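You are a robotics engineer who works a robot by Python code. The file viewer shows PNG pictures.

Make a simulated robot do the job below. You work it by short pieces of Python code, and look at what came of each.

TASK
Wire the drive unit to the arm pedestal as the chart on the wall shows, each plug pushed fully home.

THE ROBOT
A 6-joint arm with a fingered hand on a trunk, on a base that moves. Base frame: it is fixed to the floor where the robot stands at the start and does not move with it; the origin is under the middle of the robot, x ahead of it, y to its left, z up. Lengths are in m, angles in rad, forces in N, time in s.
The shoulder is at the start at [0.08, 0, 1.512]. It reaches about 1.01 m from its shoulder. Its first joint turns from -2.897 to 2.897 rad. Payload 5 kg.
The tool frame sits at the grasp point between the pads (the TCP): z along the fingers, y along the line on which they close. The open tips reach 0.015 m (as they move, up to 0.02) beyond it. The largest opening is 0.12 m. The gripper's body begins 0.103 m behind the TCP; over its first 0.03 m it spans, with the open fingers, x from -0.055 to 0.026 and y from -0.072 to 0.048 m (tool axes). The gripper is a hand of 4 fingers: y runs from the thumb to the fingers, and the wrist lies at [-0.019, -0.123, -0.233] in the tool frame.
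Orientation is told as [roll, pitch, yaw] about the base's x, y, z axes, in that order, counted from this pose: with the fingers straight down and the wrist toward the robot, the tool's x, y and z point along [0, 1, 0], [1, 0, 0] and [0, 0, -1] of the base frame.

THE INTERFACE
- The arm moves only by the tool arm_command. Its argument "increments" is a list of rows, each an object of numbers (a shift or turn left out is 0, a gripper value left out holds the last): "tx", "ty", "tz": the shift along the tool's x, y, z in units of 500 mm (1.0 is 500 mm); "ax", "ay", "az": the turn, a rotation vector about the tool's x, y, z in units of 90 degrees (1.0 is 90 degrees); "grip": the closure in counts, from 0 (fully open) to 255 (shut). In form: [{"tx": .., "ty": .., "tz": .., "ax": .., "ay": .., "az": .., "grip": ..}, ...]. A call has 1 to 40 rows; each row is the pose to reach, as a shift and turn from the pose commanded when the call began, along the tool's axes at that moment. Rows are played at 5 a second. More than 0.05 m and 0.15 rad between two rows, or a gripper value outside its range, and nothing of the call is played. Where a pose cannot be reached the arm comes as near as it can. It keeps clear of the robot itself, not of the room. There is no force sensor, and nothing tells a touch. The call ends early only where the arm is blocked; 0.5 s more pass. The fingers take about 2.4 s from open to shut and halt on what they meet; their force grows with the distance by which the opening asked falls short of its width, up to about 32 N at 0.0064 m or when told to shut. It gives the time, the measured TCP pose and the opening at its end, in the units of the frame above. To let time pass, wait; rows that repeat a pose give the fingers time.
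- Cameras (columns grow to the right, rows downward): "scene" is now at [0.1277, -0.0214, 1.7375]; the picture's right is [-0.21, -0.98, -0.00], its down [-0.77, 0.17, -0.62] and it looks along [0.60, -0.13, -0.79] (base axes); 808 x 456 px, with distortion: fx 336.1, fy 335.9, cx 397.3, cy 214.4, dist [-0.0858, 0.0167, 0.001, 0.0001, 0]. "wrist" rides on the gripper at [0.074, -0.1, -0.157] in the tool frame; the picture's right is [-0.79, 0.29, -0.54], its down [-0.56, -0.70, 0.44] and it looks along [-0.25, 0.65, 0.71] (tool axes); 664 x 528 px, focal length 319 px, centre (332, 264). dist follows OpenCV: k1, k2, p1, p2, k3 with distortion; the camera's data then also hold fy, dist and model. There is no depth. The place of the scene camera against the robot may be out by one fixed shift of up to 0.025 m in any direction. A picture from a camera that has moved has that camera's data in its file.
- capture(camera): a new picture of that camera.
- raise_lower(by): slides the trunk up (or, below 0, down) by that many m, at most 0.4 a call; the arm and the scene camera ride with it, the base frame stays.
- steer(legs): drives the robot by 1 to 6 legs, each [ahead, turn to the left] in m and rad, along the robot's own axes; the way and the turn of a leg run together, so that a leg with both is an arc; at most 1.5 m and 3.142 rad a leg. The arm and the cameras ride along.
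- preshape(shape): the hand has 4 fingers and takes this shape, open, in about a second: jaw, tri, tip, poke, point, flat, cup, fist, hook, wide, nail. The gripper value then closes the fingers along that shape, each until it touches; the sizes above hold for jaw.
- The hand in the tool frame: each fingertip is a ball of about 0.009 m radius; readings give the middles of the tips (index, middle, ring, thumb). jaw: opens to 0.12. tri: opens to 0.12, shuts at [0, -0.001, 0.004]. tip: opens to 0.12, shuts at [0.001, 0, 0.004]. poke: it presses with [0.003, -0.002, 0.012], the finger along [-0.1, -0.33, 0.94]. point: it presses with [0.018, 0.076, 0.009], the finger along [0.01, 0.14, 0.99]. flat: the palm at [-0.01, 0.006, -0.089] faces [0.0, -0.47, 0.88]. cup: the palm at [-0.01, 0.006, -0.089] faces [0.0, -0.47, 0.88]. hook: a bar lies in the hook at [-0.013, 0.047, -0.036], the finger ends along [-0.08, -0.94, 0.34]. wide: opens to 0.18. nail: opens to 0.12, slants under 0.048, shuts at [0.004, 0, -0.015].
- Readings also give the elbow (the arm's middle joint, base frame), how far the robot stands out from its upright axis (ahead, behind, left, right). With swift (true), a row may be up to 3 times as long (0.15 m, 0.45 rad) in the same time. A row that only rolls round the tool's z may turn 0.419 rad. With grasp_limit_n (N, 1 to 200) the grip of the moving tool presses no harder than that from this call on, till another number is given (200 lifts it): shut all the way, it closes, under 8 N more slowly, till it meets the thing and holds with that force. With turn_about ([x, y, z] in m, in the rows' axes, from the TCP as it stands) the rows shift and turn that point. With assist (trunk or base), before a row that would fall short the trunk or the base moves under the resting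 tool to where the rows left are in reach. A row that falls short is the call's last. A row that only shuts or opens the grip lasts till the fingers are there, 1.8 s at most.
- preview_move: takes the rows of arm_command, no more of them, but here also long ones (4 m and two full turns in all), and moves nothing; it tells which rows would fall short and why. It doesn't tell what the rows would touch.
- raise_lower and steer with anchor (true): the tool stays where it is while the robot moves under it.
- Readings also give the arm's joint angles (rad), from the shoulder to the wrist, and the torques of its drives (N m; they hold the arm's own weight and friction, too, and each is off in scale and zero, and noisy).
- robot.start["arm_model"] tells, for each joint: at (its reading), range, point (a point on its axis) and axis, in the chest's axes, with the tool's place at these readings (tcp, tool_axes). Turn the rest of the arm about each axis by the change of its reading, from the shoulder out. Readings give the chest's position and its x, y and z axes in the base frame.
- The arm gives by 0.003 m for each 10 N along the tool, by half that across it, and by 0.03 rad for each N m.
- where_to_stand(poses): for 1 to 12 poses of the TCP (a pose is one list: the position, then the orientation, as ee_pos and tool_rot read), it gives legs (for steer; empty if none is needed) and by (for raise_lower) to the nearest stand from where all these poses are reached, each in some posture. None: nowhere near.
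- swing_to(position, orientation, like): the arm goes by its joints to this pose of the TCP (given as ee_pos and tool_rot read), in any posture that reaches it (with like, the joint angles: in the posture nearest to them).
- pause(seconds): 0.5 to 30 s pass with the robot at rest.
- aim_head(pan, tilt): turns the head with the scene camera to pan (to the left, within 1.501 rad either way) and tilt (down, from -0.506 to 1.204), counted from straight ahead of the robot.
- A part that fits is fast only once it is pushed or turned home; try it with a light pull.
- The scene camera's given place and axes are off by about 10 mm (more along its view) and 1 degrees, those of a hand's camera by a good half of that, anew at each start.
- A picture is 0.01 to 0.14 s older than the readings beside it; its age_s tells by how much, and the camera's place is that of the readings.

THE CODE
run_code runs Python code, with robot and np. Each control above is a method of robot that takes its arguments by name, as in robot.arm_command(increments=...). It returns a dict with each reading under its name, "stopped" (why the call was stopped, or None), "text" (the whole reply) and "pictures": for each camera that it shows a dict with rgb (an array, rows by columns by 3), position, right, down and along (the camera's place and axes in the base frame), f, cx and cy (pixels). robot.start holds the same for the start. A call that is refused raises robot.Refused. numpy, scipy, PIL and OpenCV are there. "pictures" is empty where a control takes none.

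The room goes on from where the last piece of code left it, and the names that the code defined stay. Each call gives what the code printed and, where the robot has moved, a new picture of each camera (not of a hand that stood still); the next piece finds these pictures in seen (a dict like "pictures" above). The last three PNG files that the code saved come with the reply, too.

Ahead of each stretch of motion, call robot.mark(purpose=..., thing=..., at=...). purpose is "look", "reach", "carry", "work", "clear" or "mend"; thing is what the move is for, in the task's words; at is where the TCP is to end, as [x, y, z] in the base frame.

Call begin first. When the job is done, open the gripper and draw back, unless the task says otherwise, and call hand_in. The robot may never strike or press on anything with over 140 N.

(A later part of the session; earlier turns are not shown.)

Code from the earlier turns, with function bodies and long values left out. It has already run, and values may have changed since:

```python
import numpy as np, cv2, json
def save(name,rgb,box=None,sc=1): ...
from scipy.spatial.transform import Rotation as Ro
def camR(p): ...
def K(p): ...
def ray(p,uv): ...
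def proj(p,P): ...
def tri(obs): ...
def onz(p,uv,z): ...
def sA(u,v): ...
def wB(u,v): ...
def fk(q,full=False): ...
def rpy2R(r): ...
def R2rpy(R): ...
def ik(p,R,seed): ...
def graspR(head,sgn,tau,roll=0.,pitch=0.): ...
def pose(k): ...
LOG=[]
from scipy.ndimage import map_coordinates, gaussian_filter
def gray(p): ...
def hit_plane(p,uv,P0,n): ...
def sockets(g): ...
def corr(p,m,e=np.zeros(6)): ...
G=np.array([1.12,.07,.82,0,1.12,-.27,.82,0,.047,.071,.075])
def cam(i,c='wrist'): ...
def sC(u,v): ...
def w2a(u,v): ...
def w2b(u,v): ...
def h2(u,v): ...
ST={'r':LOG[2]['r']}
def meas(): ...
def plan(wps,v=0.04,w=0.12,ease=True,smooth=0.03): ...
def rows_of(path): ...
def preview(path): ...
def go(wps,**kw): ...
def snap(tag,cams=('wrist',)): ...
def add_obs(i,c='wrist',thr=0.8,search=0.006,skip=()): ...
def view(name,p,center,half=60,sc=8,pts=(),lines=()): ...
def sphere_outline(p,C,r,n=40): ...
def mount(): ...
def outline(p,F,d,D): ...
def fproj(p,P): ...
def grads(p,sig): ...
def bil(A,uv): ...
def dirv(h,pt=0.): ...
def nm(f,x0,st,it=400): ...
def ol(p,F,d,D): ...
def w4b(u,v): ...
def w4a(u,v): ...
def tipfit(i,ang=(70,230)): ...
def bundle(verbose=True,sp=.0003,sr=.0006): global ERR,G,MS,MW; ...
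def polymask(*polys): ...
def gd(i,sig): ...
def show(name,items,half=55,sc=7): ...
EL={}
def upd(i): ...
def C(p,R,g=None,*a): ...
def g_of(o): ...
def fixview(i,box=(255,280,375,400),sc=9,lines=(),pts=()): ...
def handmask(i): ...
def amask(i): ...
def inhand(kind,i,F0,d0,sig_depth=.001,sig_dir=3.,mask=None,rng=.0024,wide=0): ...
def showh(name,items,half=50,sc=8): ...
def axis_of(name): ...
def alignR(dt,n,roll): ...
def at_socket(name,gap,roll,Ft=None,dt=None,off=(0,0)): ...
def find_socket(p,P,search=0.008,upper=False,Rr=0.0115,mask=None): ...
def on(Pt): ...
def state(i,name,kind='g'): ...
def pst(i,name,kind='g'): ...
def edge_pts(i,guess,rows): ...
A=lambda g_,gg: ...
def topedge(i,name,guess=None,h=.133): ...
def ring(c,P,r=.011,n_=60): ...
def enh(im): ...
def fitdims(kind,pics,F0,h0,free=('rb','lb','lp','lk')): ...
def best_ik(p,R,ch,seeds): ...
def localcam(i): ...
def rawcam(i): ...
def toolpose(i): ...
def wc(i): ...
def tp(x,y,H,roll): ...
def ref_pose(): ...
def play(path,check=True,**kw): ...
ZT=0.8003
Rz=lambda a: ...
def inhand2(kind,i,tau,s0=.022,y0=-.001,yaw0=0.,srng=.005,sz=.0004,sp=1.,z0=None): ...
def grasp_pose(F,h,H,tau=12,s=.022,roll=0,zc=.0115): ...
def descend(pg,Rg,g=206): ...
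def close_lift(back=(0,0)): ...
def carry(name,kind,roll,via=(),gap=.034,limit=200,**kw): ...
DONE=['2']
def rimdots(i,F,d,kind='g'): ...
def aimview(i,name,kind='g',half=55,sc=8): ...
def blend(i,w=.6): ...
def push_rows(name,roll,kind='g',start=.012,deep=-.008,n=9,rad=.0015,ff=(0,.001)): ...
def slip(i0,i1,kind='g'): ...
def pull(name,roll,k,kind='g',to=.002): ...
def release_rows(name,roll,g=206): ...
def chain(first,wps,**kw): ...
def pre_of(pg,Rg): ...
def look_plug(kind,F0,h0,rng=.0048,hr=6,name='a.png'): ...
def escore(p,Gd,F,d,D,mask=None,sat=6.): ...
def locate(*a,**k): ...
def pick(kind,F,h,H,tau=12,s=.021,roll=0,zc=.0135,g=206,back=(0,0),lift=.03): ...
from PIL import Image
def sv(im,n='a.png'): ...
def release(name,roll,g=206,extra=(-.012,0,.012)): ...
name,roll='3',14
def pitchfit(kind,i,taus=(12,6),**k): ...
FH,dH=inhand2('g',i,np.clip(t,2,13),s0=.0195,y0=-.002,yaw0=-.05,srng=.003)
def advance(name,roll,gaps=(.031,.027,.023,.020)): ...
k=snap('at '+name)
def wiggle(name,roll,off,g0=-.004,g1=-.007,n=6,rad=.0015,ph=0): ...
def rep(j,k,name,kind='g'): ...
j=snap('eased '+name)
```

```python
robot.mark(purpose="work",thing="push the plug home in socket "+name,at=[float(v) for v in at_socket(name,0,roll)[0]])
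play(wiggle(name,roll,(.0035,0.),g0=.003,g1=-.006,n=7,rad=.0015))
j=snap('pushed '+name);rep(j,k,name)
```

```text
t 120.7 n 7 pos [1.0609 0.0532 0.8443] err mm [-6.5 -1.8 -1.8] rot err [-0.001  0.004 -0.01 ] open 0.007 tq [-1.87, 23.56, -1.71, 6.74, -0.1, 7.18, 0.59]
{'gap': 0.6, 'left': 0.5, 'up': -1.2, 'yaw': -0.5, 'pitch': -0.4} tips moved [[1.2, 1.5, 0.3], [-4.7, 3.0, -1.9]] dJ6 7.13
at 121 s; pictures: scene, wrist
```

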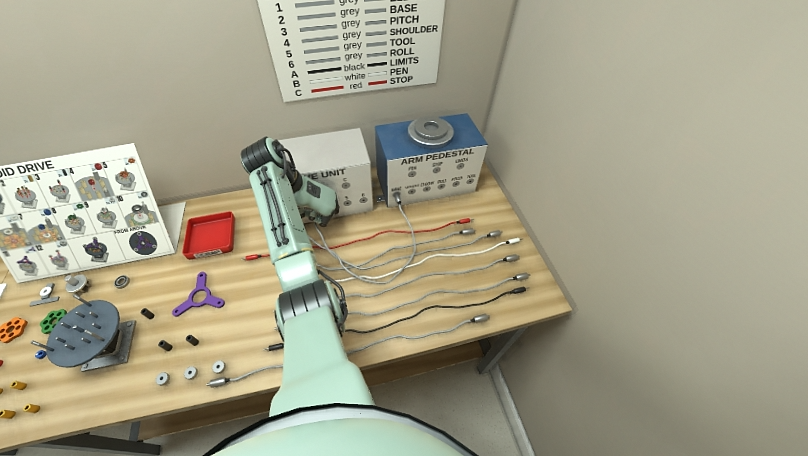

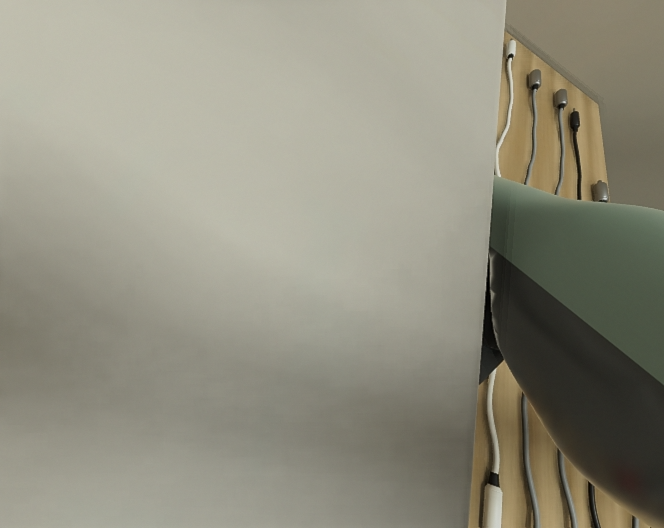

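```python
for q in range(18,len(LOG)):
    p,R=toolpose(q);r=LOG[q]['r'];ft=np.array(r['fingertips'])[[0,3]];mid=p+R@(ft.mean(0)*[1,1,0]+[0,0,-.0094])
    S=sockets(G);nm_=min(S,key=lambda a:np.linalg.norm(S[a]-mid));n=axis_of(nm_);l=np.array([-n[1],n[0],0]);e=mid-S[nm_]
    if np.linalg.norm(e)<.07:
        cm=LOG[q]['cmd']
        print(q,LOG[q]['tag'].ljust(12),nm_,'pinch ax %.1f l %.1f up %.1f'%(e@n*1e3,e@l*1e3,e[2]*1e3),'err',((p-cm['p'])*1e3).round(1),'xdir',R[:,0].round(2),'ft',(ft*1e3).round(1).tolist(),'tq',r['joint torques'])
```

```text
18 near 2       2 pinch ax -28.5 l -1.5 up -3.4 err [ 0.3  1.1 -2.9] xdir [ 0.97 -0.03  0.25] ft [[5.2, 13.3, -14.0], [3.9, -13.9, -16.2]] tq [0.31, 15.72, -1.61, 5.01, -1.18, 0.38, 0.25]
19 push 2       2 pinch ax -20.2 l -0.8 up -2.8 err [-2.2  1.5 -1.8] xdir [ 0.97 -0.03  0.24] ft [[4.9, 13.4, -14.8], [3.4, -14.6, -16.3]] tq [0.3, 17.12, -1.83, 5.43, -1.11, 1.81, 0.33]
20 home 2       2 pinch ax -14.8 l -2.9 up -3.2 err [-6.6  0.2 -2.3] xdir [ 0.97 -0.03  0.24] ft [[8.0, 13.6, -14.0], [1.9, -13.1, -16.5]] tq [0.57, 20.67, -1.93, 5.97, -1.37, 5.02, 0.59]
21 regrip 2     2 pinch ax -29.2 l -0.7 up -1.4 err [-0.6  1.5 -0.5] xdir [ 0.97 -0.03  0.24] ft [[5.2, 15.7, -14.1], [2.8, -17.0, -14.9]] tq [0.85, 14.9, -1.82, 5.07, -1.07, 0.25, 0.15]
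22 regripped 2  2 pinch ax -25.8 l 0.4 up -2.5 err [-1.1  2.7 -1.3] xdir [ 0.97 -0.03  0.24] ft [[4.6, 12.7, -14.1], [2.3, -13.9, -16.2]] tq [-0.32, 15.82, -2.09, 4.88, -0.95, 0.5, 0.23]
23 home 2b      2 pinch ax -21.9 l -1.6 up -4.0 err [-10.8   0.7  -2.4] xdir [ 0.97 -0.03  0.24] ft [[4.6, 12.7, -14.1], [-0.7, -13.1, -17.7]] tq [0.75, 23.06, -2.53, 6.54, -1.22, 7.71, 0.8]
24 pull 2       2 pinch ax -31.9 l 0.6 up -2.9 err [-2.3  3.2 -1.6] xdir [ 0.97 -0.03  0.24] ft [[4.6, 12.7, -14.1], [1.4, -13.0, -16.6]] tq [0.22, 15.73, -1.62, 4.78, -1.15, 0.17, 0.2]
25 push 2c      2 pinch ax -23.6 l -2.1 up -1.3 err [-5.8 -0.7 -2.1] xdir [ 0.97 -0.04  0.25] ft [[4.6, 12.7, -14.1], [0.2, -12.4, -16.9]] tq [-0.18, 20.58, -1.34, 6.22, -0.53, 4.59, 0.45]
26 wiggle 2     2 pinch ax -22.1 l -1.7 up -1.2 err [-5.7 -0.2 -2.9] xdir [ 0.97 -0.04  0.25] ft [[4.6, 12.7, -14.1], [-1.2, -13.1, -17.3]] tq [-0.36, 19.88, -2.04, 5.73, -0.65, 4.03, 0.45]
27 wiggle 2b    2 pinch ax -17.8 l -1.3 up 0.3 err [-6.4  0.8 -2.3] xdir [ 0.97 -0.03  0.25] ft [[4.6, 12.7, -14.1], [-1.2, -13.1, -17.3]] tq [0.64, 21.08, -1.55, 6.28, -1.62, 4.61, 0.59]
28 pull 2b      2 pinch ax -19.5 l -1.3 up 0.0 err [ 2.4  1.1 -1.9] xdir [ 0.97 -0.03  0.26] ft [[4.6, 12.7, -14.1], [-0.1, -13.0, -17.6]] tq [-0.92, 13.87, -1.92, 4.96, -0.78, -2.56, 0.01]
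29 hand look    2 pinch ax -19.5 l -1.3 up 0.0 err [ 2.4  1.1 -1.9] xdir [ 0.97 -0.03  0.26] ft [[4.6, 12.7, -14.1], [-0.1, -13.0, -17.6]] tq [-0.92, 13.87, -1.92, 4.96, -0.78, -2.56, 0.01]
31 pre g1R      PITCH pinch ax -62.6 l -8.4 up 17.5 err [ 0.1  3.1 -1.3] xdir [ 0.    0.99 -0.13] ft [[1.6, 23.1, 4.5], [0.5, -23.5, 2.8]] tq [0.2, 16.88, -1.88, 5.4, 0.68, 1.65, 0.23]
32 at g1R       PITCH pinch ax -53.9 l -5.0 up -28.7 err [ 0.2  3.4 -0.5] xdir [ 0.06  0.99 -0.14] ft [[0.7, 21.2, 4.7], [0.3, -22.7, 3.3]] tq [0.06, 15.74, -1.56, 5.55, 0.49, 1.67, 0.23]
33 pinch g1R    PITCH pinch ax -55.3 l -5.7 up -30.1 err [-0.4  2.2 -1.8] xdir [ 0.06  0.99 -0.14] ft [[1.7, 12.4, 4.7], [0.2, -15.6, 4.1]] tq [0.59, 14.8, -1.76, 5.04, 0.65, 0.94, 0.33]
39 pre BASE     BASE pinch ax -54.5 l 0.9 up -0.8 err [ 0.4  3.4 -1.9] xdir [0.97 0.03 0.22] ft [[5.7, 10.9, -14.3], [2.6, -15.1, -16.1]] tq [0.69, 14.92, -1.75, 5.03, -0.74, 0.95, 0.22]
40 near BASE    BASE pinch ax -44.0 l -3.0 up 2.6 err [0.2 0.5 0.6] xdir [ 0.98 -0.02  0.2 ] ft [[5.7, 10.9, -14.3], [2.6, -15.1, -16.1]] tq [0.28, 15.23, -1.82, 4.67, -0.86, 0.9, 0.25]
41 close BASE   BASE pinch ax -35.4 l -0.3 up -1.6 err [-1.6  1.3 -1.5] xdir [ 0.98 -0.03  0.2 ] ft [[5.7, 10.9, -14.3], [2.6, -15.1, -16.1]] tq [0.19, 15.21, -1.4, 4.77, -1.0, 0.87, 0.32]
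42 push BASE    BASE pinch ax -19.6 l -1.7 up 0.6 err [-5.8 -0.  -1. ] xdir [ 0.98 -0.03  0.2 ] ft [[5.7, 10.9, -14.3], [0.6, -14.4, -17.6]] tq [-1.5, 21.06, -1.87, 6.22, 0.19, 5.64, 0.59]
43 pull BASE    BASE pinch ax -21.0 l 0.1 up 0.4 err [ 2.   1.5 -0.5] xdir [ 0.98 -0.03  0.21] ft [[4.9, 9.7, -13.9], [3.1, -14.2, -17.2]] tq [1.42, 14.67, -1.75, 4.55, -1.33, -0.93, 0.02]
47 pre 1        1 pinch ax -51.3 l -0.7 up 1.8 err [-0.2  1.9  0.5] xdir [0.98 0.05 0.2 ] ft [[6.3, 11.6, -14.3], [2.5, -15.8, -16.1]] tq [0.32, 16.9, -1.88, 4.7, -1.72, -0.27, 0.24]
48 near 1       1 pinch ax -35.9 l -1.6 up -0.3 err [-0.1  0.4 -0. ] xdir [ 0.99 -0.06  0.11] ft [[5.2, 10.1, -13.8], [4.0, -16.6, -16.4]] tq [0.94, 18.4, -1.65, 4.07, -1.54, -0.44, 0.37]
49 at 1         1 pinch ax -27.7 l 1.3 up -0.9 err [ 0.1  1.8 -1.2] xdir [ 0.99 -0.06  0.1 ] ft [[5.2, 10.1, -13.8], [4.0, -16.6, -16.4]] tq [0.27, 18.13, -1.88, 4.23, -1.73, -0.85, 0.33]
50 pushed 1     1 pinch ax -14.8 l -1.0 up 0.0 err [-3.8  0.3 -1.7] xdir [ 0.99 -0.05  0.1 ] ft [[5.1, 10.5, -13.9], [0.1, -16.3, -16.6]] tq [2.82, 22.01, -1.68, 5.91, -3.13, 2.65, 0.74]
51 pull 1       1 pinch ax -15.8 l 0.3 up -0.2 err [ 2.8  1.5 -1. ] xdir [ 0.99 -0.05  0.1 ] ft [[5.8, 9.6, -13.9], [2.2, -16.1, -15.2]] tq [0.46, 17.79, -1.84, 3.76, -1.54, -2.72, 0.26]
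55 pre 3        3 pinch ax -53.9 l 3.2 up 0.2 err [-0.7  1.9 -1. ] xdir [ 0.98 -0.09  0.18] ft [[5.2, 11.1, -14.5], [2.5, -14.5, -16.4]] tq [0.12, 15.18, -1.94, 5.07, -1.04, 0.24, 0.24]
56 near 3       3 pinch ax -36.8 l 1.5 up 2.0 err [-0.4  1.4  0.5] xdir [ 0.98 -0.16  0.09] ft [[5.2, 11.1, -14.5], [2.5, -14.5, -16.4]] tq [0.14, 15.89, -1.9, 4.69, -0.95, 0.15, 0.27]
57 at 3         3 pinch ax -31.2 l 2.0 up -0.5 err [-1.5  1.  -0.7] xdir [ 0.99 -0.15  0.08] ft [[5.2, 11.1, -14.5], [3.9, -15.6, -16.4]] tq [0.78, 17.64, -1.98, 4.56, -0.87, 0.05, 0.28]
58 pushed 3     3 pinch ax -20.6 l -1.6 up -0.7 err [-7.9 -2.1 -2. ] xdir [ 0.98 -0.16  0.08] ft [[6.5, 12.1, -14.8], [-2.1, -14.1, -17.8]] tq [-1.32, 24.72, -1.94, 7.43, -0.17, 7.41, 0.55]
59 pushed 3     3 pinch ax -20.2 l -0.6 up 0.1 err [-8.  -3.9 -2.1] xdir [ 0.98 -0.16  0.08] ft [[6.4, 12.6, -14.2], [-0.8, -13.4, -18.6]] tq [-3.06, 25.55, -2.0, 7.28, 0.85, 7.99, 0.52]
60 eased 3      3 pinch ax -21.8 l 1.5 up 1.2 err [ 0.1 -2.4 -0.2] xdir [ 0.98 -0.16  0.08] ft [[6.4, 12.6, -14.2], [1.7, -14.4, -18.2]] tq [-3.76, 18.1, -2.24, 5.87, 0.79, -0.2, -0.07]
61 pushed 3     3 pinch ax -20.9 l 1.2 up -1.1 err [-7.6 -1.7 -1.1] xdir [ 0.98 -0.16  0.08] ft [[6.4, 12.6, -14.2], [-0.8, -12.6, -18.3]] tq [-1.87, 23.56, -1.71, 6.74, -0.1, 7.18, 0.59]
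at 121 s; pictures: none, as the robot has not moved
```

```python
ims=[]
for q in (39,47,54,55):
    p,R=toolpose(q);c=wc(q);ft=np.array(LOG[q]['r']['fingertips'])[[0,3]]
    ims.append(view(None,c,(325,322),45,7,pts=list(fproj(c,p+ft@R.T))+[(325,322)]))
Image.fromarray(np.vstack([np.hstack(ims[:2]),np.hstack(ims[2:])])).save('a.png')
for q in (39,47,54,55):
    print(q,LOG[q]['tag'],LOG[q]['r']['opening'],(np.array(LOG[q]['r']['fingertips'])[[0,3]]*1e3).round(1).tolist())
    inhand2('g',q,10,s0=.02,y0=-.001,yaw0=-.05)
```

```text
39 pre BASE 0.0044 [[5.7, 10.9, -14.3], [2.6, -15.1, -16.1]]
in hand: s 21.7 y -2.1 yaw -1.1 dz 0.1 dpitch 0.0 score 31.0
47 pre 1 0.0046 [[6.3, 11.6, -14.3], [2.5, -15.8, -16.1]]
in hand: s 16.7 y -3.3 yaw -2.3 dz 0.0 dpitch -0.3 score 31.0
54 lifted 0.0093 [[4.9, 12.8, -14.3], [3.3, -17.1, -16.4]]
in hand: s 19.4 y -0.7 yaw -5.0 dz -0.0 dpitch 0.1 score 33.3
55 pre 3 0.0077 [[5.2, 11.1, -14.5], [2.5, -14.5, -16.4]]
in hand: s 19.2 y 0.3 yaw -6.9 dz -0.0 dpitch -0.1 score 29.7
at 121 s; pictures: a.png
```

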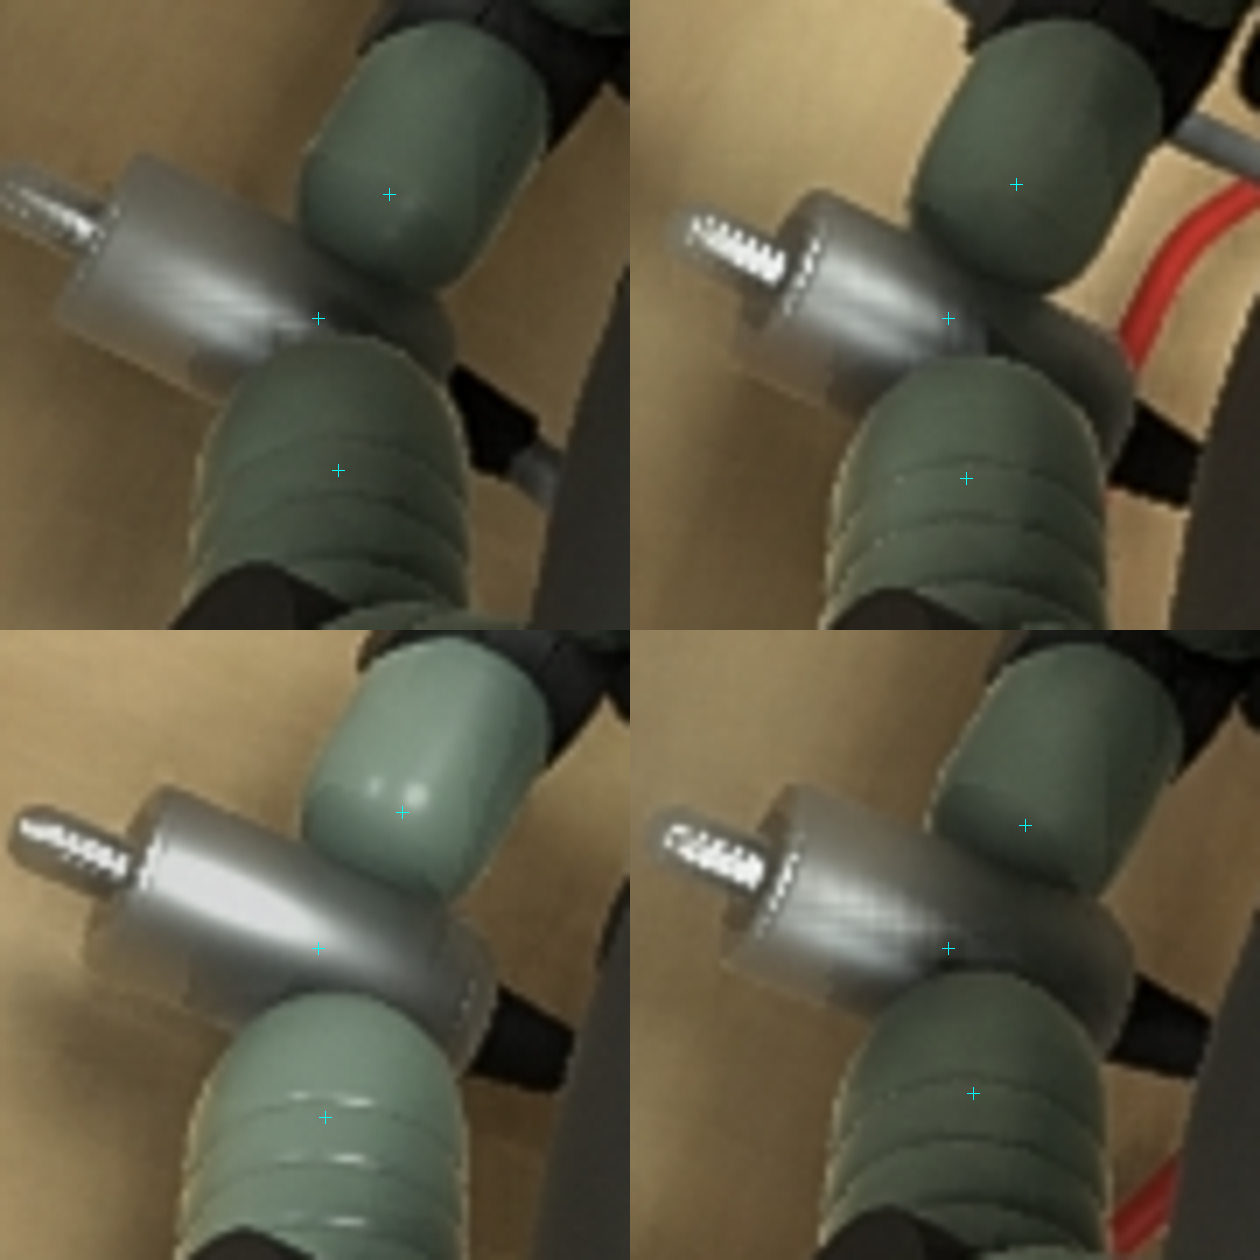

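```python
rows=[C(*at_socket(name,g_,roll,off=o),255) for g_,o in ((-.001,(.003,-.001)),(.003,(.002,-.0028)))]
play(rows+wiggle(name,roll,(.002,-.0025),g0=.002,g1=-.0055,n=6,rad=.0012,ph=np.pi))
j=snap('pushed '+name);rep(j,k,name)
```

```text
t 122.5 n 8 pos [1.0633 0.0511 0.8435] err mm [-3.7 -2.4 -0.1] rot err [ 0.     0.001 -0.007] open 0.007 tq [-1.3, 21.39, -1.49, 5.95, 0.12, 4.45, 0.36]
{'gap': -2.5, 'left': -1.0, 'up': -2.5, 'yaw': -0.4, 'pitch': -0.2} tips moved [[1.2, 1.5, 0.3], [-4.7, 3.0, -1.9]] dJ6 4.4
at 123 s; pictures: scene, wrist
```

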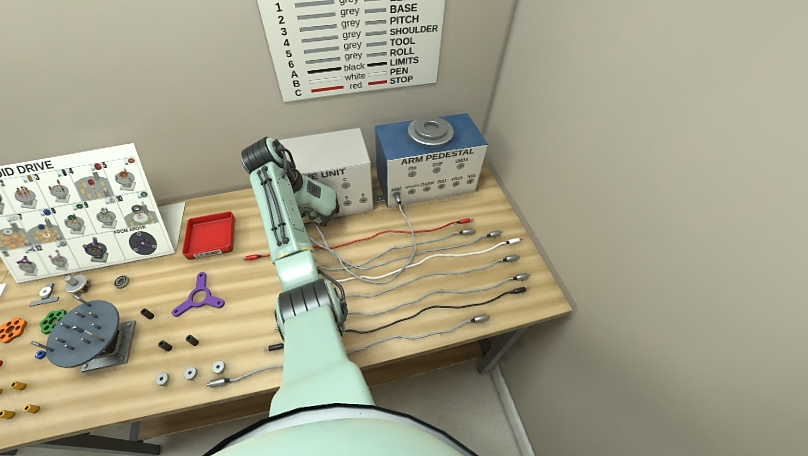

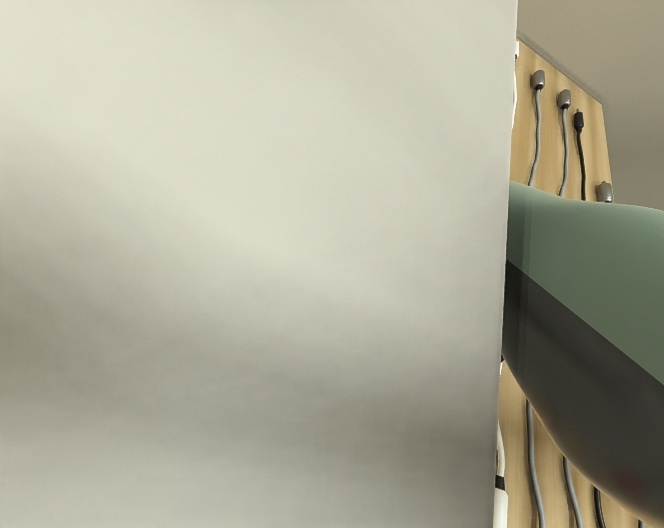

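```python
def shiftF(name,roll,ax=0,l=0,up=0):
    global FH
    n=axis_of(name);R=at_socket(name,0,roll)[1];FH=FH-R.T@(ax*n+l*np.array([-n[1],n[0],0])+[0,0,up])
shiftF(name,roll,-.001,.0005,-.0025)
def pull(name,roll,k,kind='g',to=.002):
    robot.mark(purpose="work",thing="light pull on the plug in "+name,at=[float(v) for v in at_socket(name,0,roll)[0]])
    play([C(*at_socket(name,g_,roll),255) for g_ in (-.003,-.0005,to)])
    i=snap('pull '+name);rep(i,k,name,kind);return i
j2=pull(name,roll,k)
```

```text
t 123.4 n 3 pos [1.0616 0.0509 0.8431] err mm [ 3.1 -1.  -0.5] rot err [ 0.    -0.004 -0.002] open 0.0068 tq [-0.41, 14.87, -1.51, 3.71, -0.62, -2.93, -0.03]
{'gap': -1.0, 'left': -1.4, 'up': -0.5, 'yaw': -0.0, 'pitch': -0.1} tips moved [[1.1, 1.6, 0.9], [-3.3, 1.6, -2.3]] dJ6 -2.98
at 123 s; pictures: scene, wrist
```

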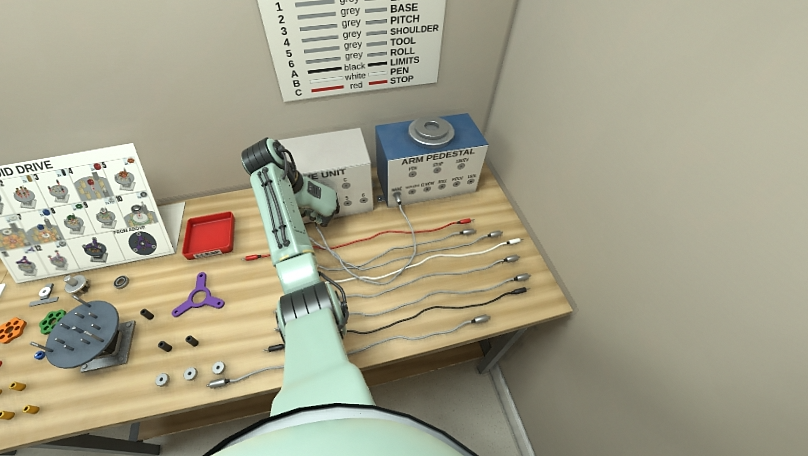

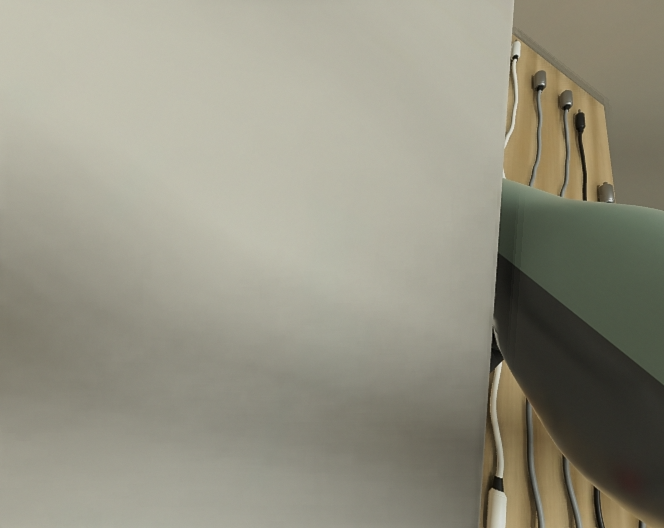

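```python
DONE.append('3')
F=np.array([.827,.172,ZT+.008]);h=np.radians(90);H=88
EL['p']=np.array([0,.0008,-.0007])
pg,Rg=grasp_pose(F,h,H,12,.023,8,.012)
rel=release('3',14)
p0=rel[-1][0]
wps=[C(p0+[-.035,.008,.022],graspR(5,1,10,12),206),C([.91,.11,.905],graspR(48,1,12,10),206),C(pre_of(pg,Rg),Rg,206)]
preview(chain(rel,wps))
play(rel)
robot.mark(purpose="reach",thing="left plug of the fourth grey lead",at=[float(v) for v in pg])
play(plan(wps))
F,h=look_plug('g',F,h)
```

```text
19 rows; would fall short: row 5, 6, 7 (row 5: joint 5 at its end (1 is at the shoulder); short by 0.003 m and 0.0 rad; another posture of the arm reaches the last pose; with assist the robot looks for a place from which the rows are in reach)
fingertips at the last pose, as now bent (base frame): [[0.839, 0.143, 0.848], [0.831, 0.115, 0.9], [0.828, 0.092, 0.903], [0.813, 0.138, 0.854]]
Traceback (most recent call last):
  File "code87", line 9, in <module>
    play(rel)
    ~~~~^^^^^
  File "code58", line 7, in play
    if 'every row is in reach' not in t: raise RuntimeError(t)
                                         ^^^^^^^^^^^^^^^^^^^^^
RuntimeError: would fall short: row 5 (row 5: joint 5 at its end (1 is at the shoulder); short by 0.003 m and 0.0 rad; the last pose is in reach with the trunk moved by 0.05 m; with assist the robot looks for a place from which the rows are in reach)
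fingertips at the last pose, as now bent (base frame): [[1.047, 0.034, 0.887], [1.025, 0.037, 0.942], [1.003, 0.041, 0.948], [1.045, 0.059, 0.897]]
at 123 s; pictures: scene, wrist
```

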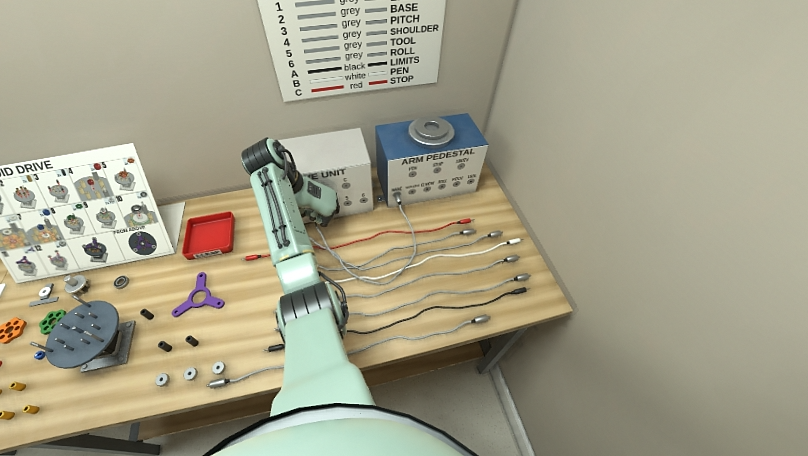

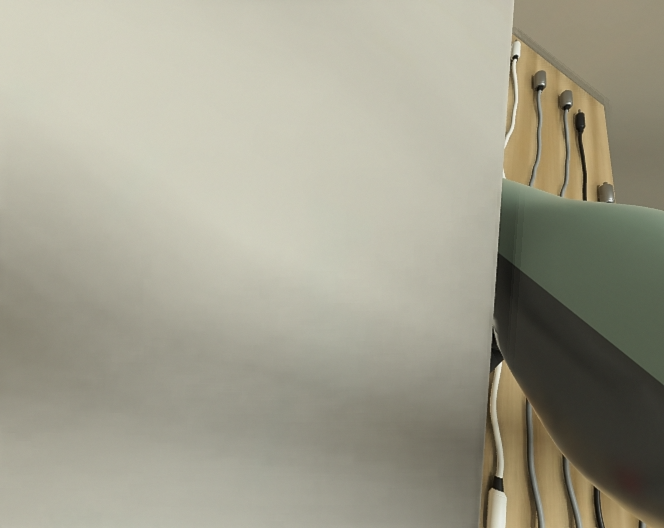

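```python
def qof(): return np.array(ST['r']['joint angles'])
def marg(p,R,ch,seed=None):
    q,e=ik(np.array(p)-ch,R,qof() if seed is None else seed)
    return q,e
ch0=np.array(ST['r']['chest position']);print(ch0)
Fn=np.array([.024,-.002,-.006]);
for dx,dz in ((0,0),(0,.04),(.03,.06),(.035,.09),(.035,.13)):
    ch=np.array([.34+dx,0,1.322+dz]);print('--- dx',dx,'dz',dz)
    out=[]
    for nm_,rl in (('4',14),('6',14),('SHOULDER',14),('ROLL',14),('TOOL',14),('A',0),('C',10),('PEN',0),('LIMITS',10)):
        s_=''
        for tau_,yw in ((6,-7),(12,0)):
            t_=np.radians(tau_);dd=np.array([np.cos(t_),np.radians(yw),np.sin(t_)]);dd/=np.linalg.norm(dd)
            p_,R_=at_socket(nm_,-.007,rl,Fn,dd);q,e=marg(p_,R_,ch);s_+=' [el %.2f w %.2f e %.0f]'%(q[3],q[5],e*1e3)
        print(nm_.ljust(9),s_)
```

```text
[0.3416 0.0006 1.3215]
--- dx 0 dz 0
4          [el 1.21 w -1.90 e 0] [el 1.38 w -1.79 e 0]
6          [el 1.22 w -1.84 e 0] [el 1.39 w -1.74 e 0]
SHOULDER   [el 1.10 w -1.71 e 0] [el 1.27 w -1.61 e 0]
ROLL       [el 0.91 w -1.58 e 0] [el 1.10 w -1.50 e 0]
TOOL       [el 0.48 w -1.34 e 0] [el 0.81 w -1.33 e 0]
A          [el 1.09 w -2.01 e 8] [el 1.30 w -1.94 e 0]
C          [el 1.32 w -2.01 e 0] [el 1.49 w -1.90 e 0]
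PEN        [el 1.25 w -1.79 e 0] [el 1.41 w -1.68 e 0]
LIMITS     [el 0.95 w -1.64 e 0] [el 1.14 w -1.56 e 0]
--- dx 0 dz 0.04
4          [el 1.13 w -1.80 e 0] [el 1.30 w -1.70 e 0]
6          [el 1.14 w -1.75 e 0] [el 1.31 w -1.64 e 0]
SHOULDER   [el 1.01 w -1.61 e 0] [el 1.19 w -1.51 e 0]
ROLL       [el 0.79 w -1.47 e 0] [el 1.01 w -1.39 e 0]
TOOL       [el 0.21 w -1.14 e 5] [el 0.67 w -1.20 e 0]
A          [el 1.04 w -1.96 e 0] [el 1.23 w -1.87 e 0]
C          [el 1.27 w -1.93 e 0] [el 1.43 w -1.82 e 0]
PEN        [el 1.19 w -1.72 e 0] [el 1.35 w -1.60 e 0]
LIMITS     [el 0.87 w -1.55 e 0] [el 1.07 w -1.47 e 0]
--- dx 0.03 dz 0.06
4          [el 1.24 w -1.82 e 0] [el 1.39 w -1.70 e 0]
6          [el 1.25 w -1.76 e 0] [el 1.40 w -1.64 e 0]
SHOULDER   [el 1.13 w -1.63 e 0] [el 1.28 w -1.51 e 0]
ROLL       [el 0.94 w -1.50 e 0] [el 1.12 w -1.40 e 0]
TOOL       [el 0.56 w -1.28 e 0] [el 0.83 w -1.24 e 0]
A          [el 1.17 w -1.99 e 0] [el 1.33 w -1.89 e 0]
C          [el 1.38 w -1.94 e 0] [el 1.52 w -1.83 e 0]
PEN        [el 1.30 w -1.73 e 0] [el 1.45 w -1.60 e 0]
LIMITS     [el 1.02 w -1.58 e 0] [el 1.19 w -1.49 e 0]
--- dx 0.035 dz 0.09
4          [el 1.19 w -1.75 e 0] [el 1.34 w -1.63 e 0]
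6          [el 1.20 w -1.70 e 0] [el 1.35 w -1.57 e 0]
SHOULDER   [el 1.07 w -1.56 e 0] [el 1.23 w -1.44 e 0]
ROLL       [el 0.88 w -1.43 e 0] [el 1.06 w -1.33 e 0]
TOOL       [el 0.40 w -1.17 e 0] [el 0.75 w -1.16 e 0]
A          [el 1.13 w -1.94 e 0] [el 1.29 w -1.84 e 0]
C          [el 1.35 w -1.89 e 0] [el 1.49 w -1.77 e 0]
PEN        [el 1.26 w -1.67 e 0] [el 1.41 w -1.54 e 0]
LIMITS     [el 0.98 w -1.52 e 0] [el 1.15 w -1.42 e 0]
--- dx 0.035 dz 0.13
4          [el 1.07 w -1.64 e 0] [el 1.23 w -1.53 e 0]
6          [el 1.08 w -1.59 e 0] [el 1.24 w -1.47 e 0]
SHOULDER   [el 0.94 w -1.45 e 0] [el 1.11 w -1.33 e 0]
ROLL       [el 0.70 w -1.29 e 0] [el 0.92 w -1.21 e 0]
TOOL       [el 0.21 w -1.00 e 12] [el 0.51 w -0.99 e 0]
A          [el 1.02 w -1.85 e 0] [el 1.20 w -1.75 e 0]
C          [el 1.26 w -1.79 e 0] [el 1.41 w -1.67 e 0]
PEN        [el 1.17 w -1.59 e 0] [el 1.32 w -1.45 e 0]
LIMITS     [el 0.86 w -1.41 e 0] [el 1.05 w -1.32 e 0]
at 123 s; pictures: none, as the robot has not moved
```

```python
def release(name,roll,g=206,extra=(-.012,0,.012),lean=(2,6)):
    rows=release_rows(name,roll,g);pl,Rl,_=rows[-1]
    L=lambda a:Ro.from_rotvec([0,-np.radians(a),0]).as_matrix()@Rl
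    rows[-1]=(pl,L(lean[0]),g);rows.append((pl+np.array(extra),L(lean[1]),g))
    robot.mark(purpose="clear",thing="plug in socket "+name,at=[float(v) for v in rows[-1][0]])
    return rows
rel=release('3',14)
p0=rel[-1][0]
wps=[C(p0+[-.035,.008,.018],graspR(5,1,15,10),206),C([.91,.11,.90],graspR(48,1,14,8),206),C(pre_of(pg,Rg),Rg,206)]
full=chain(rel,wps);t=robot.preview_move(increments=rows_of(full))['text'];print(t)
if 'every row' in t:
    play(rel)
    robot.mark(purpose="reach",thing="left plug of the fourth grey lead",at=[float(v) for v in pg])
    play(plan(wps))
    F,h=look_plug('g',F,h)
```

```text
every row is in reach
fingertips at the last pose, as now bent (base frame): [[0.839, 0.143, 0.848], [0.831, 0.115, 0.9], [0.828, 0.092, 0.903], [0.813, 0.138, 0.854]]
t 125.6 n 5 pos [1.0433 0.0515 0.8763] err mm [-1.   1.6  0.3] rot err [ 0.    -0.003  0.003] open 0.024 tq [0.45, 16.12, -1.49, 4.29, -0.84, 0.36, 0.25]
t 128.7 n 14 pos [0.8246 0.1402 0.835 ] err mm [-0.1 -0.2 -0.1] rot err [-0.002 -0.004 -0.003] open 0.0242 tq [0.53, 6.43, -1.92, 5.13, 0.02, 1.58, 0.25]
plug [0.829  0.169  0.8083] 91.3 29.8 5 sockets
at 129 s; pictures: scene, wrist, a.png
```

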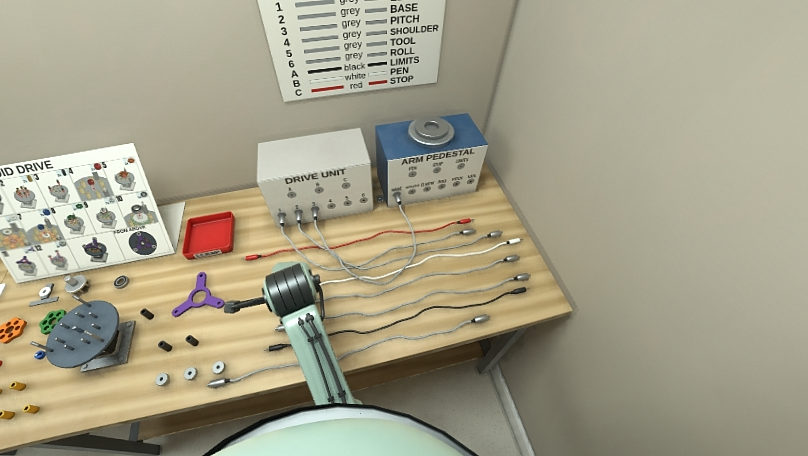

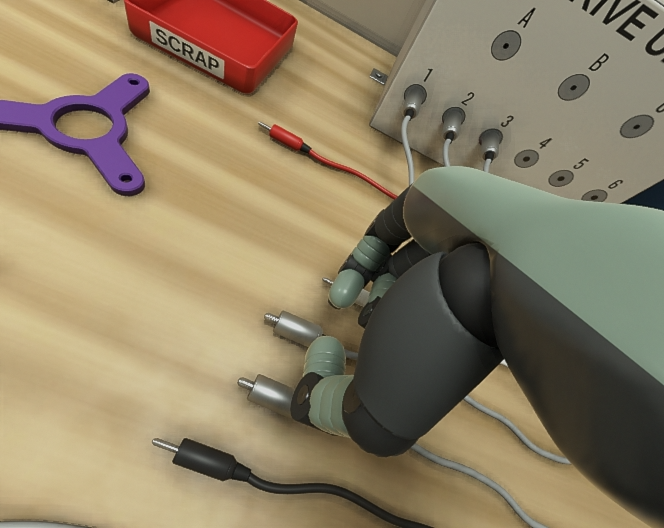

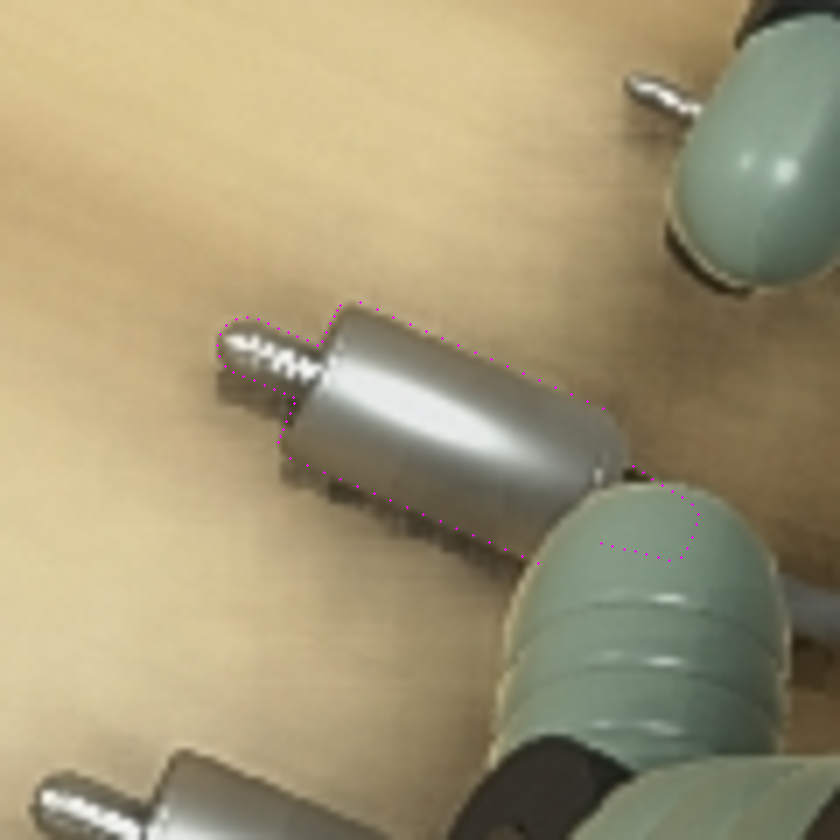

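```python
q=len(LOG)-1;p,R=toolpose(q);c=wc(q);print(np.array(LOG[q]['r']['fingertips']))
save('a.png',LOG[q]['wrist']['rgb'],(300,200,450,350),7)
def tool_on_x(uv,x):
    o,d=ray(c,np.array(uv,float));o=R.T@(o-p);d=R.T@d;return o+d*(x-o[0])/d[0]
for uv in ((360,322),(363,326),(370,312),(378,285)): print(uv,tool_on_x(uv,-.014).round(4),tool_on_x(uv,-.005).round(4),tool_on_x(uv,-.036).round(4))
for uv in ((372,250),(352,272),(345,290),(395,225)): print(uv,tool_on_x(uv,.007).round(4))
```

```text
[[ 0.0038  0.0211 -0.0149]
 [-0.0103 -0.0053 -0.0563]
 [-0.0332 -0.008  -0.0649]
 [ 0.0016 -0.0212 -0.0173]]
(360, 322) [-0.014   0.0107 -0.014 ] [-0.005  -0.0011 -0.0297] [-0.036   0.0398  0.0244]
(363, 326) [-0.014   0.006  -0.0187] [-0.005  -0.0053 -0.0339] [-0.036   0.0338  0.0185]
(370, 312) [-0.014   0.0149 -0.0222] [-0.005   0.0026 -0.037 ] [-0.036   0.0451  0.014 ]
(378, 285) [-0.014   0.0364 -0.0232] [-0.005   0.0217 -0.0379] [-0.036   0.0723  0.0128]
(372, 250) [ 0.007   0.0392 -0.041 ]
(352, 272) [ 0.007   0.0307 -0.0246]
(345, 290) [ 0.007   0.0165 -0.0237]
(395, 225) [ 0.007   0.0481 -0.0587]
at 129 s; pictures: a.png
```

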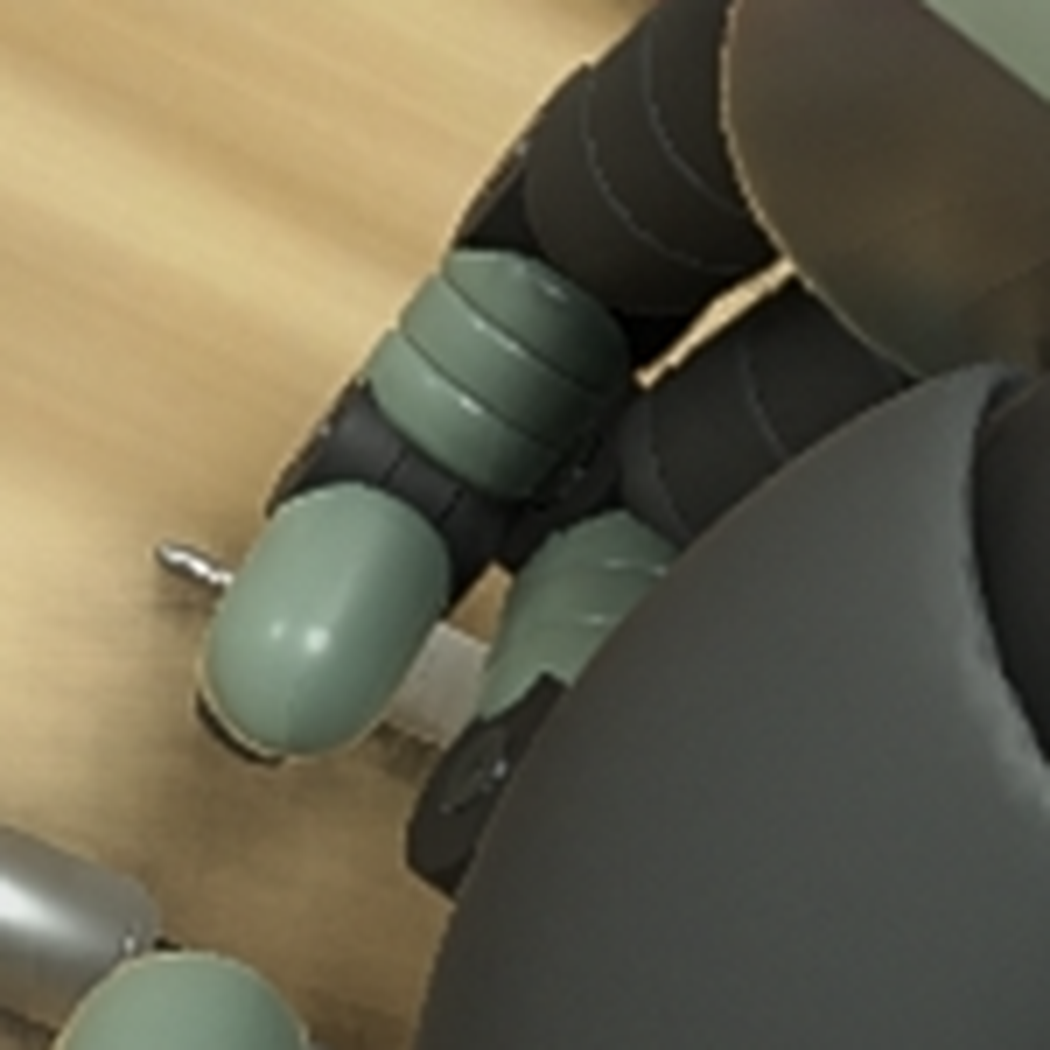

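```python
il=pick('g',F,h,90,12,s=.023,roll=7,zc=.0125,back=(0,-.006))
def edge_v(i,cols,rows,sign):
    rgb=np.asarray(LOG[i]['wrist']['rgb']).astype(np.float32);g=gaussian_filter(rgb[...,1]-rgb[...,0],.6);out=[]
    for u in cols:
        pr=g[rows[0]:rows[1],u];d=sign*np.gradient(pr);k=int(np.argmax(d[1:-1]))+1;dd=d[k-1]-2*d[k]+d[k+1]
        out.append(rows[0]+k+(0.5*(d[k-1]-d[k+1])/dd if dd<0 else 0))
    return np.array(out)
def pinch_img(i):
    t=edge_v(i,range(318,336),(316,340),1);x=edge_v(i,range(334,352),(272,288),1)
    return float(np.sort(t)[:8].mean()),float(np.sort(x)[2:10].mean())
for q in (39,47,54,55,il): print(q,np.round(pinch_img(q),2),LOG[q]['r']['opening'])
FH,dH=inhand2('g',il,12);print(rimdots(il,FH,dH))
p,R=toolpose(il);show('a.png',[(il,'g',p+R@FH,R@dH)],50,8)
```

```text
t 130.2 n 6 pos [0.8295 0.1453 0.7984] err mm [1.7 0.3 1.3] rot err [-0.001  0.002  0.003] open 0.0238 tq [0.11, 3.99, -1.81, 4.21, -0.14, 0.88, 0.19]
down off [ 1.1 -0.5  2.2]
t 132.5 n 5 pos [0.8287 0.1398 0.826 ] err mm [ 0.9  0.8 -1.1] rot err [-0.     0.002  0.001] open 0.0083 tq [-0.16, 6.46, -2.24, 4.59, -0.02, 1.41, 0.18]
39 [323.36 280.04] 0.0044
47 [326.23 279.46] 0.0046
54 [328.99 277.83] 0.0093
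55 [326.97 278.45] 0.0077
66 [327.8  278.59] 0.0083
in hand: s 20.4 y -3.2 yaw -1.1 dz 0.0 dpitch -0.1 score 38.5
(np.float64(-0.7), -0.075)
at 133 s; pictures: scene, wrist, a.png
```

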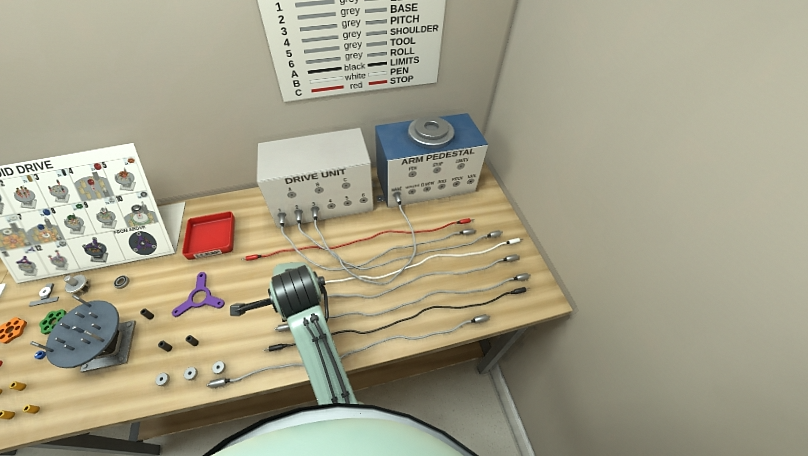

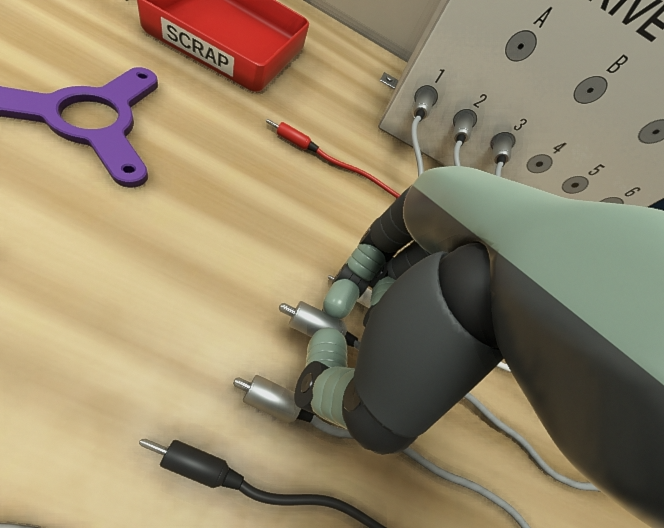

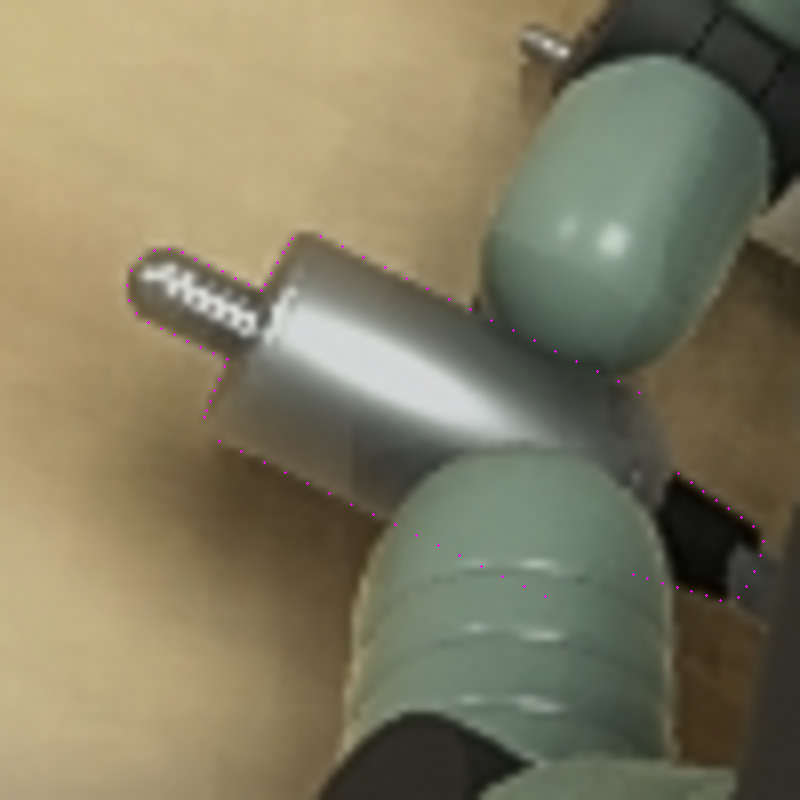

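```python
def inhand3(kind,i,s0=.02,y0=-.002,yaw0=-.04,tau=None,w=.65,yref=-.0021,**k):
    if tau is None: tau=float(np.clip(pitchfit(kind,i,s0=s0,y0=y0,yaw0=yaw0,srng=.003),2,14))
    F_,d_=inhand2(kind,i,tau,s0=s0,y0=y0,yaw0=yaw0,srng=.003,**k)
    yf=(F_-d_*(F_[0]-.004)/d_[0])[1];t_,x_=pinch_img(i);yc=yref-(t_+x_-603.4)/2/1550
    p,R=toolpose(i);v=F_-R.T@(wc(i)['position']-p);sh=-w*(yf-yc)*v/v[1]
    print('pinch y %.1f plug y %.1f opening %.1f -> shift'%(yc*1e3,yf*1e3,LOG[i]['r']['opening']*1e3),(sh*1e3).round(1));return F_+sh,d_
name,roll='4',14
pe,Re=at_socket(name,.034,roll);print(pe)
i=carry(name,'g',roll,via=[([.84,.11,.862],graspR(74,1,12,8)),([.925,.04,.878],graspR(32,1,13,12)),(pe+[-.028,0.003,.012],graspR(4,1,12,14))])
FH,dH=inhand3('g',i,s0=.0204,y0=-.003);pst(i,name);sv(aimview(i,name))
```

```text
[1.0268 0.0031 0.8448]
t 136.2 n 16 pos [1.0269 0.0033 0.8441] err mm [ 1.   1.  -1.7] rot err [-0.001  0.001 -0.003] open 0.0055 tq [0.58, 14.44, -1.92, 4.89, -1.03, 0.45, 0.22]
{'5': 0.85, 'B': 0.89, 'C': 0.89}
local [-0.4528  0.4921  0.5007  0.4111  0.3614 -0.1115] [0.0064, 0.0106, -0.0138] [0.0044, -0.0151, -0.0161]
in hand: s 21.7 y -2.7 yaw -0.0 dz 0.0 dpitch -0.2 score 30.3
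in hand: s 21.5 y -2.7 yaw -3.3 dz 0.0 dpitch 0.1 score 30.7
rim [np.float64(-1.1), np.float64(0.3)] -> tau 9.0
in hand: s 21.5 y -2.7 yaw -1.8 dz 0.0 dpitch -0.1 score 30.6
pinch y -2.6 plug y -2.7 opening 5.5 -> shift [-0.   0.1  0.2]
{'gap': 34.2, 'left': -0.7, 'up': 0.2, 'yaw': -0.3, 'pitch': 3.2} chest [0.3401, -0.0003, 1.321]
at 136 s; pictures: scene, wrist, a.png
```

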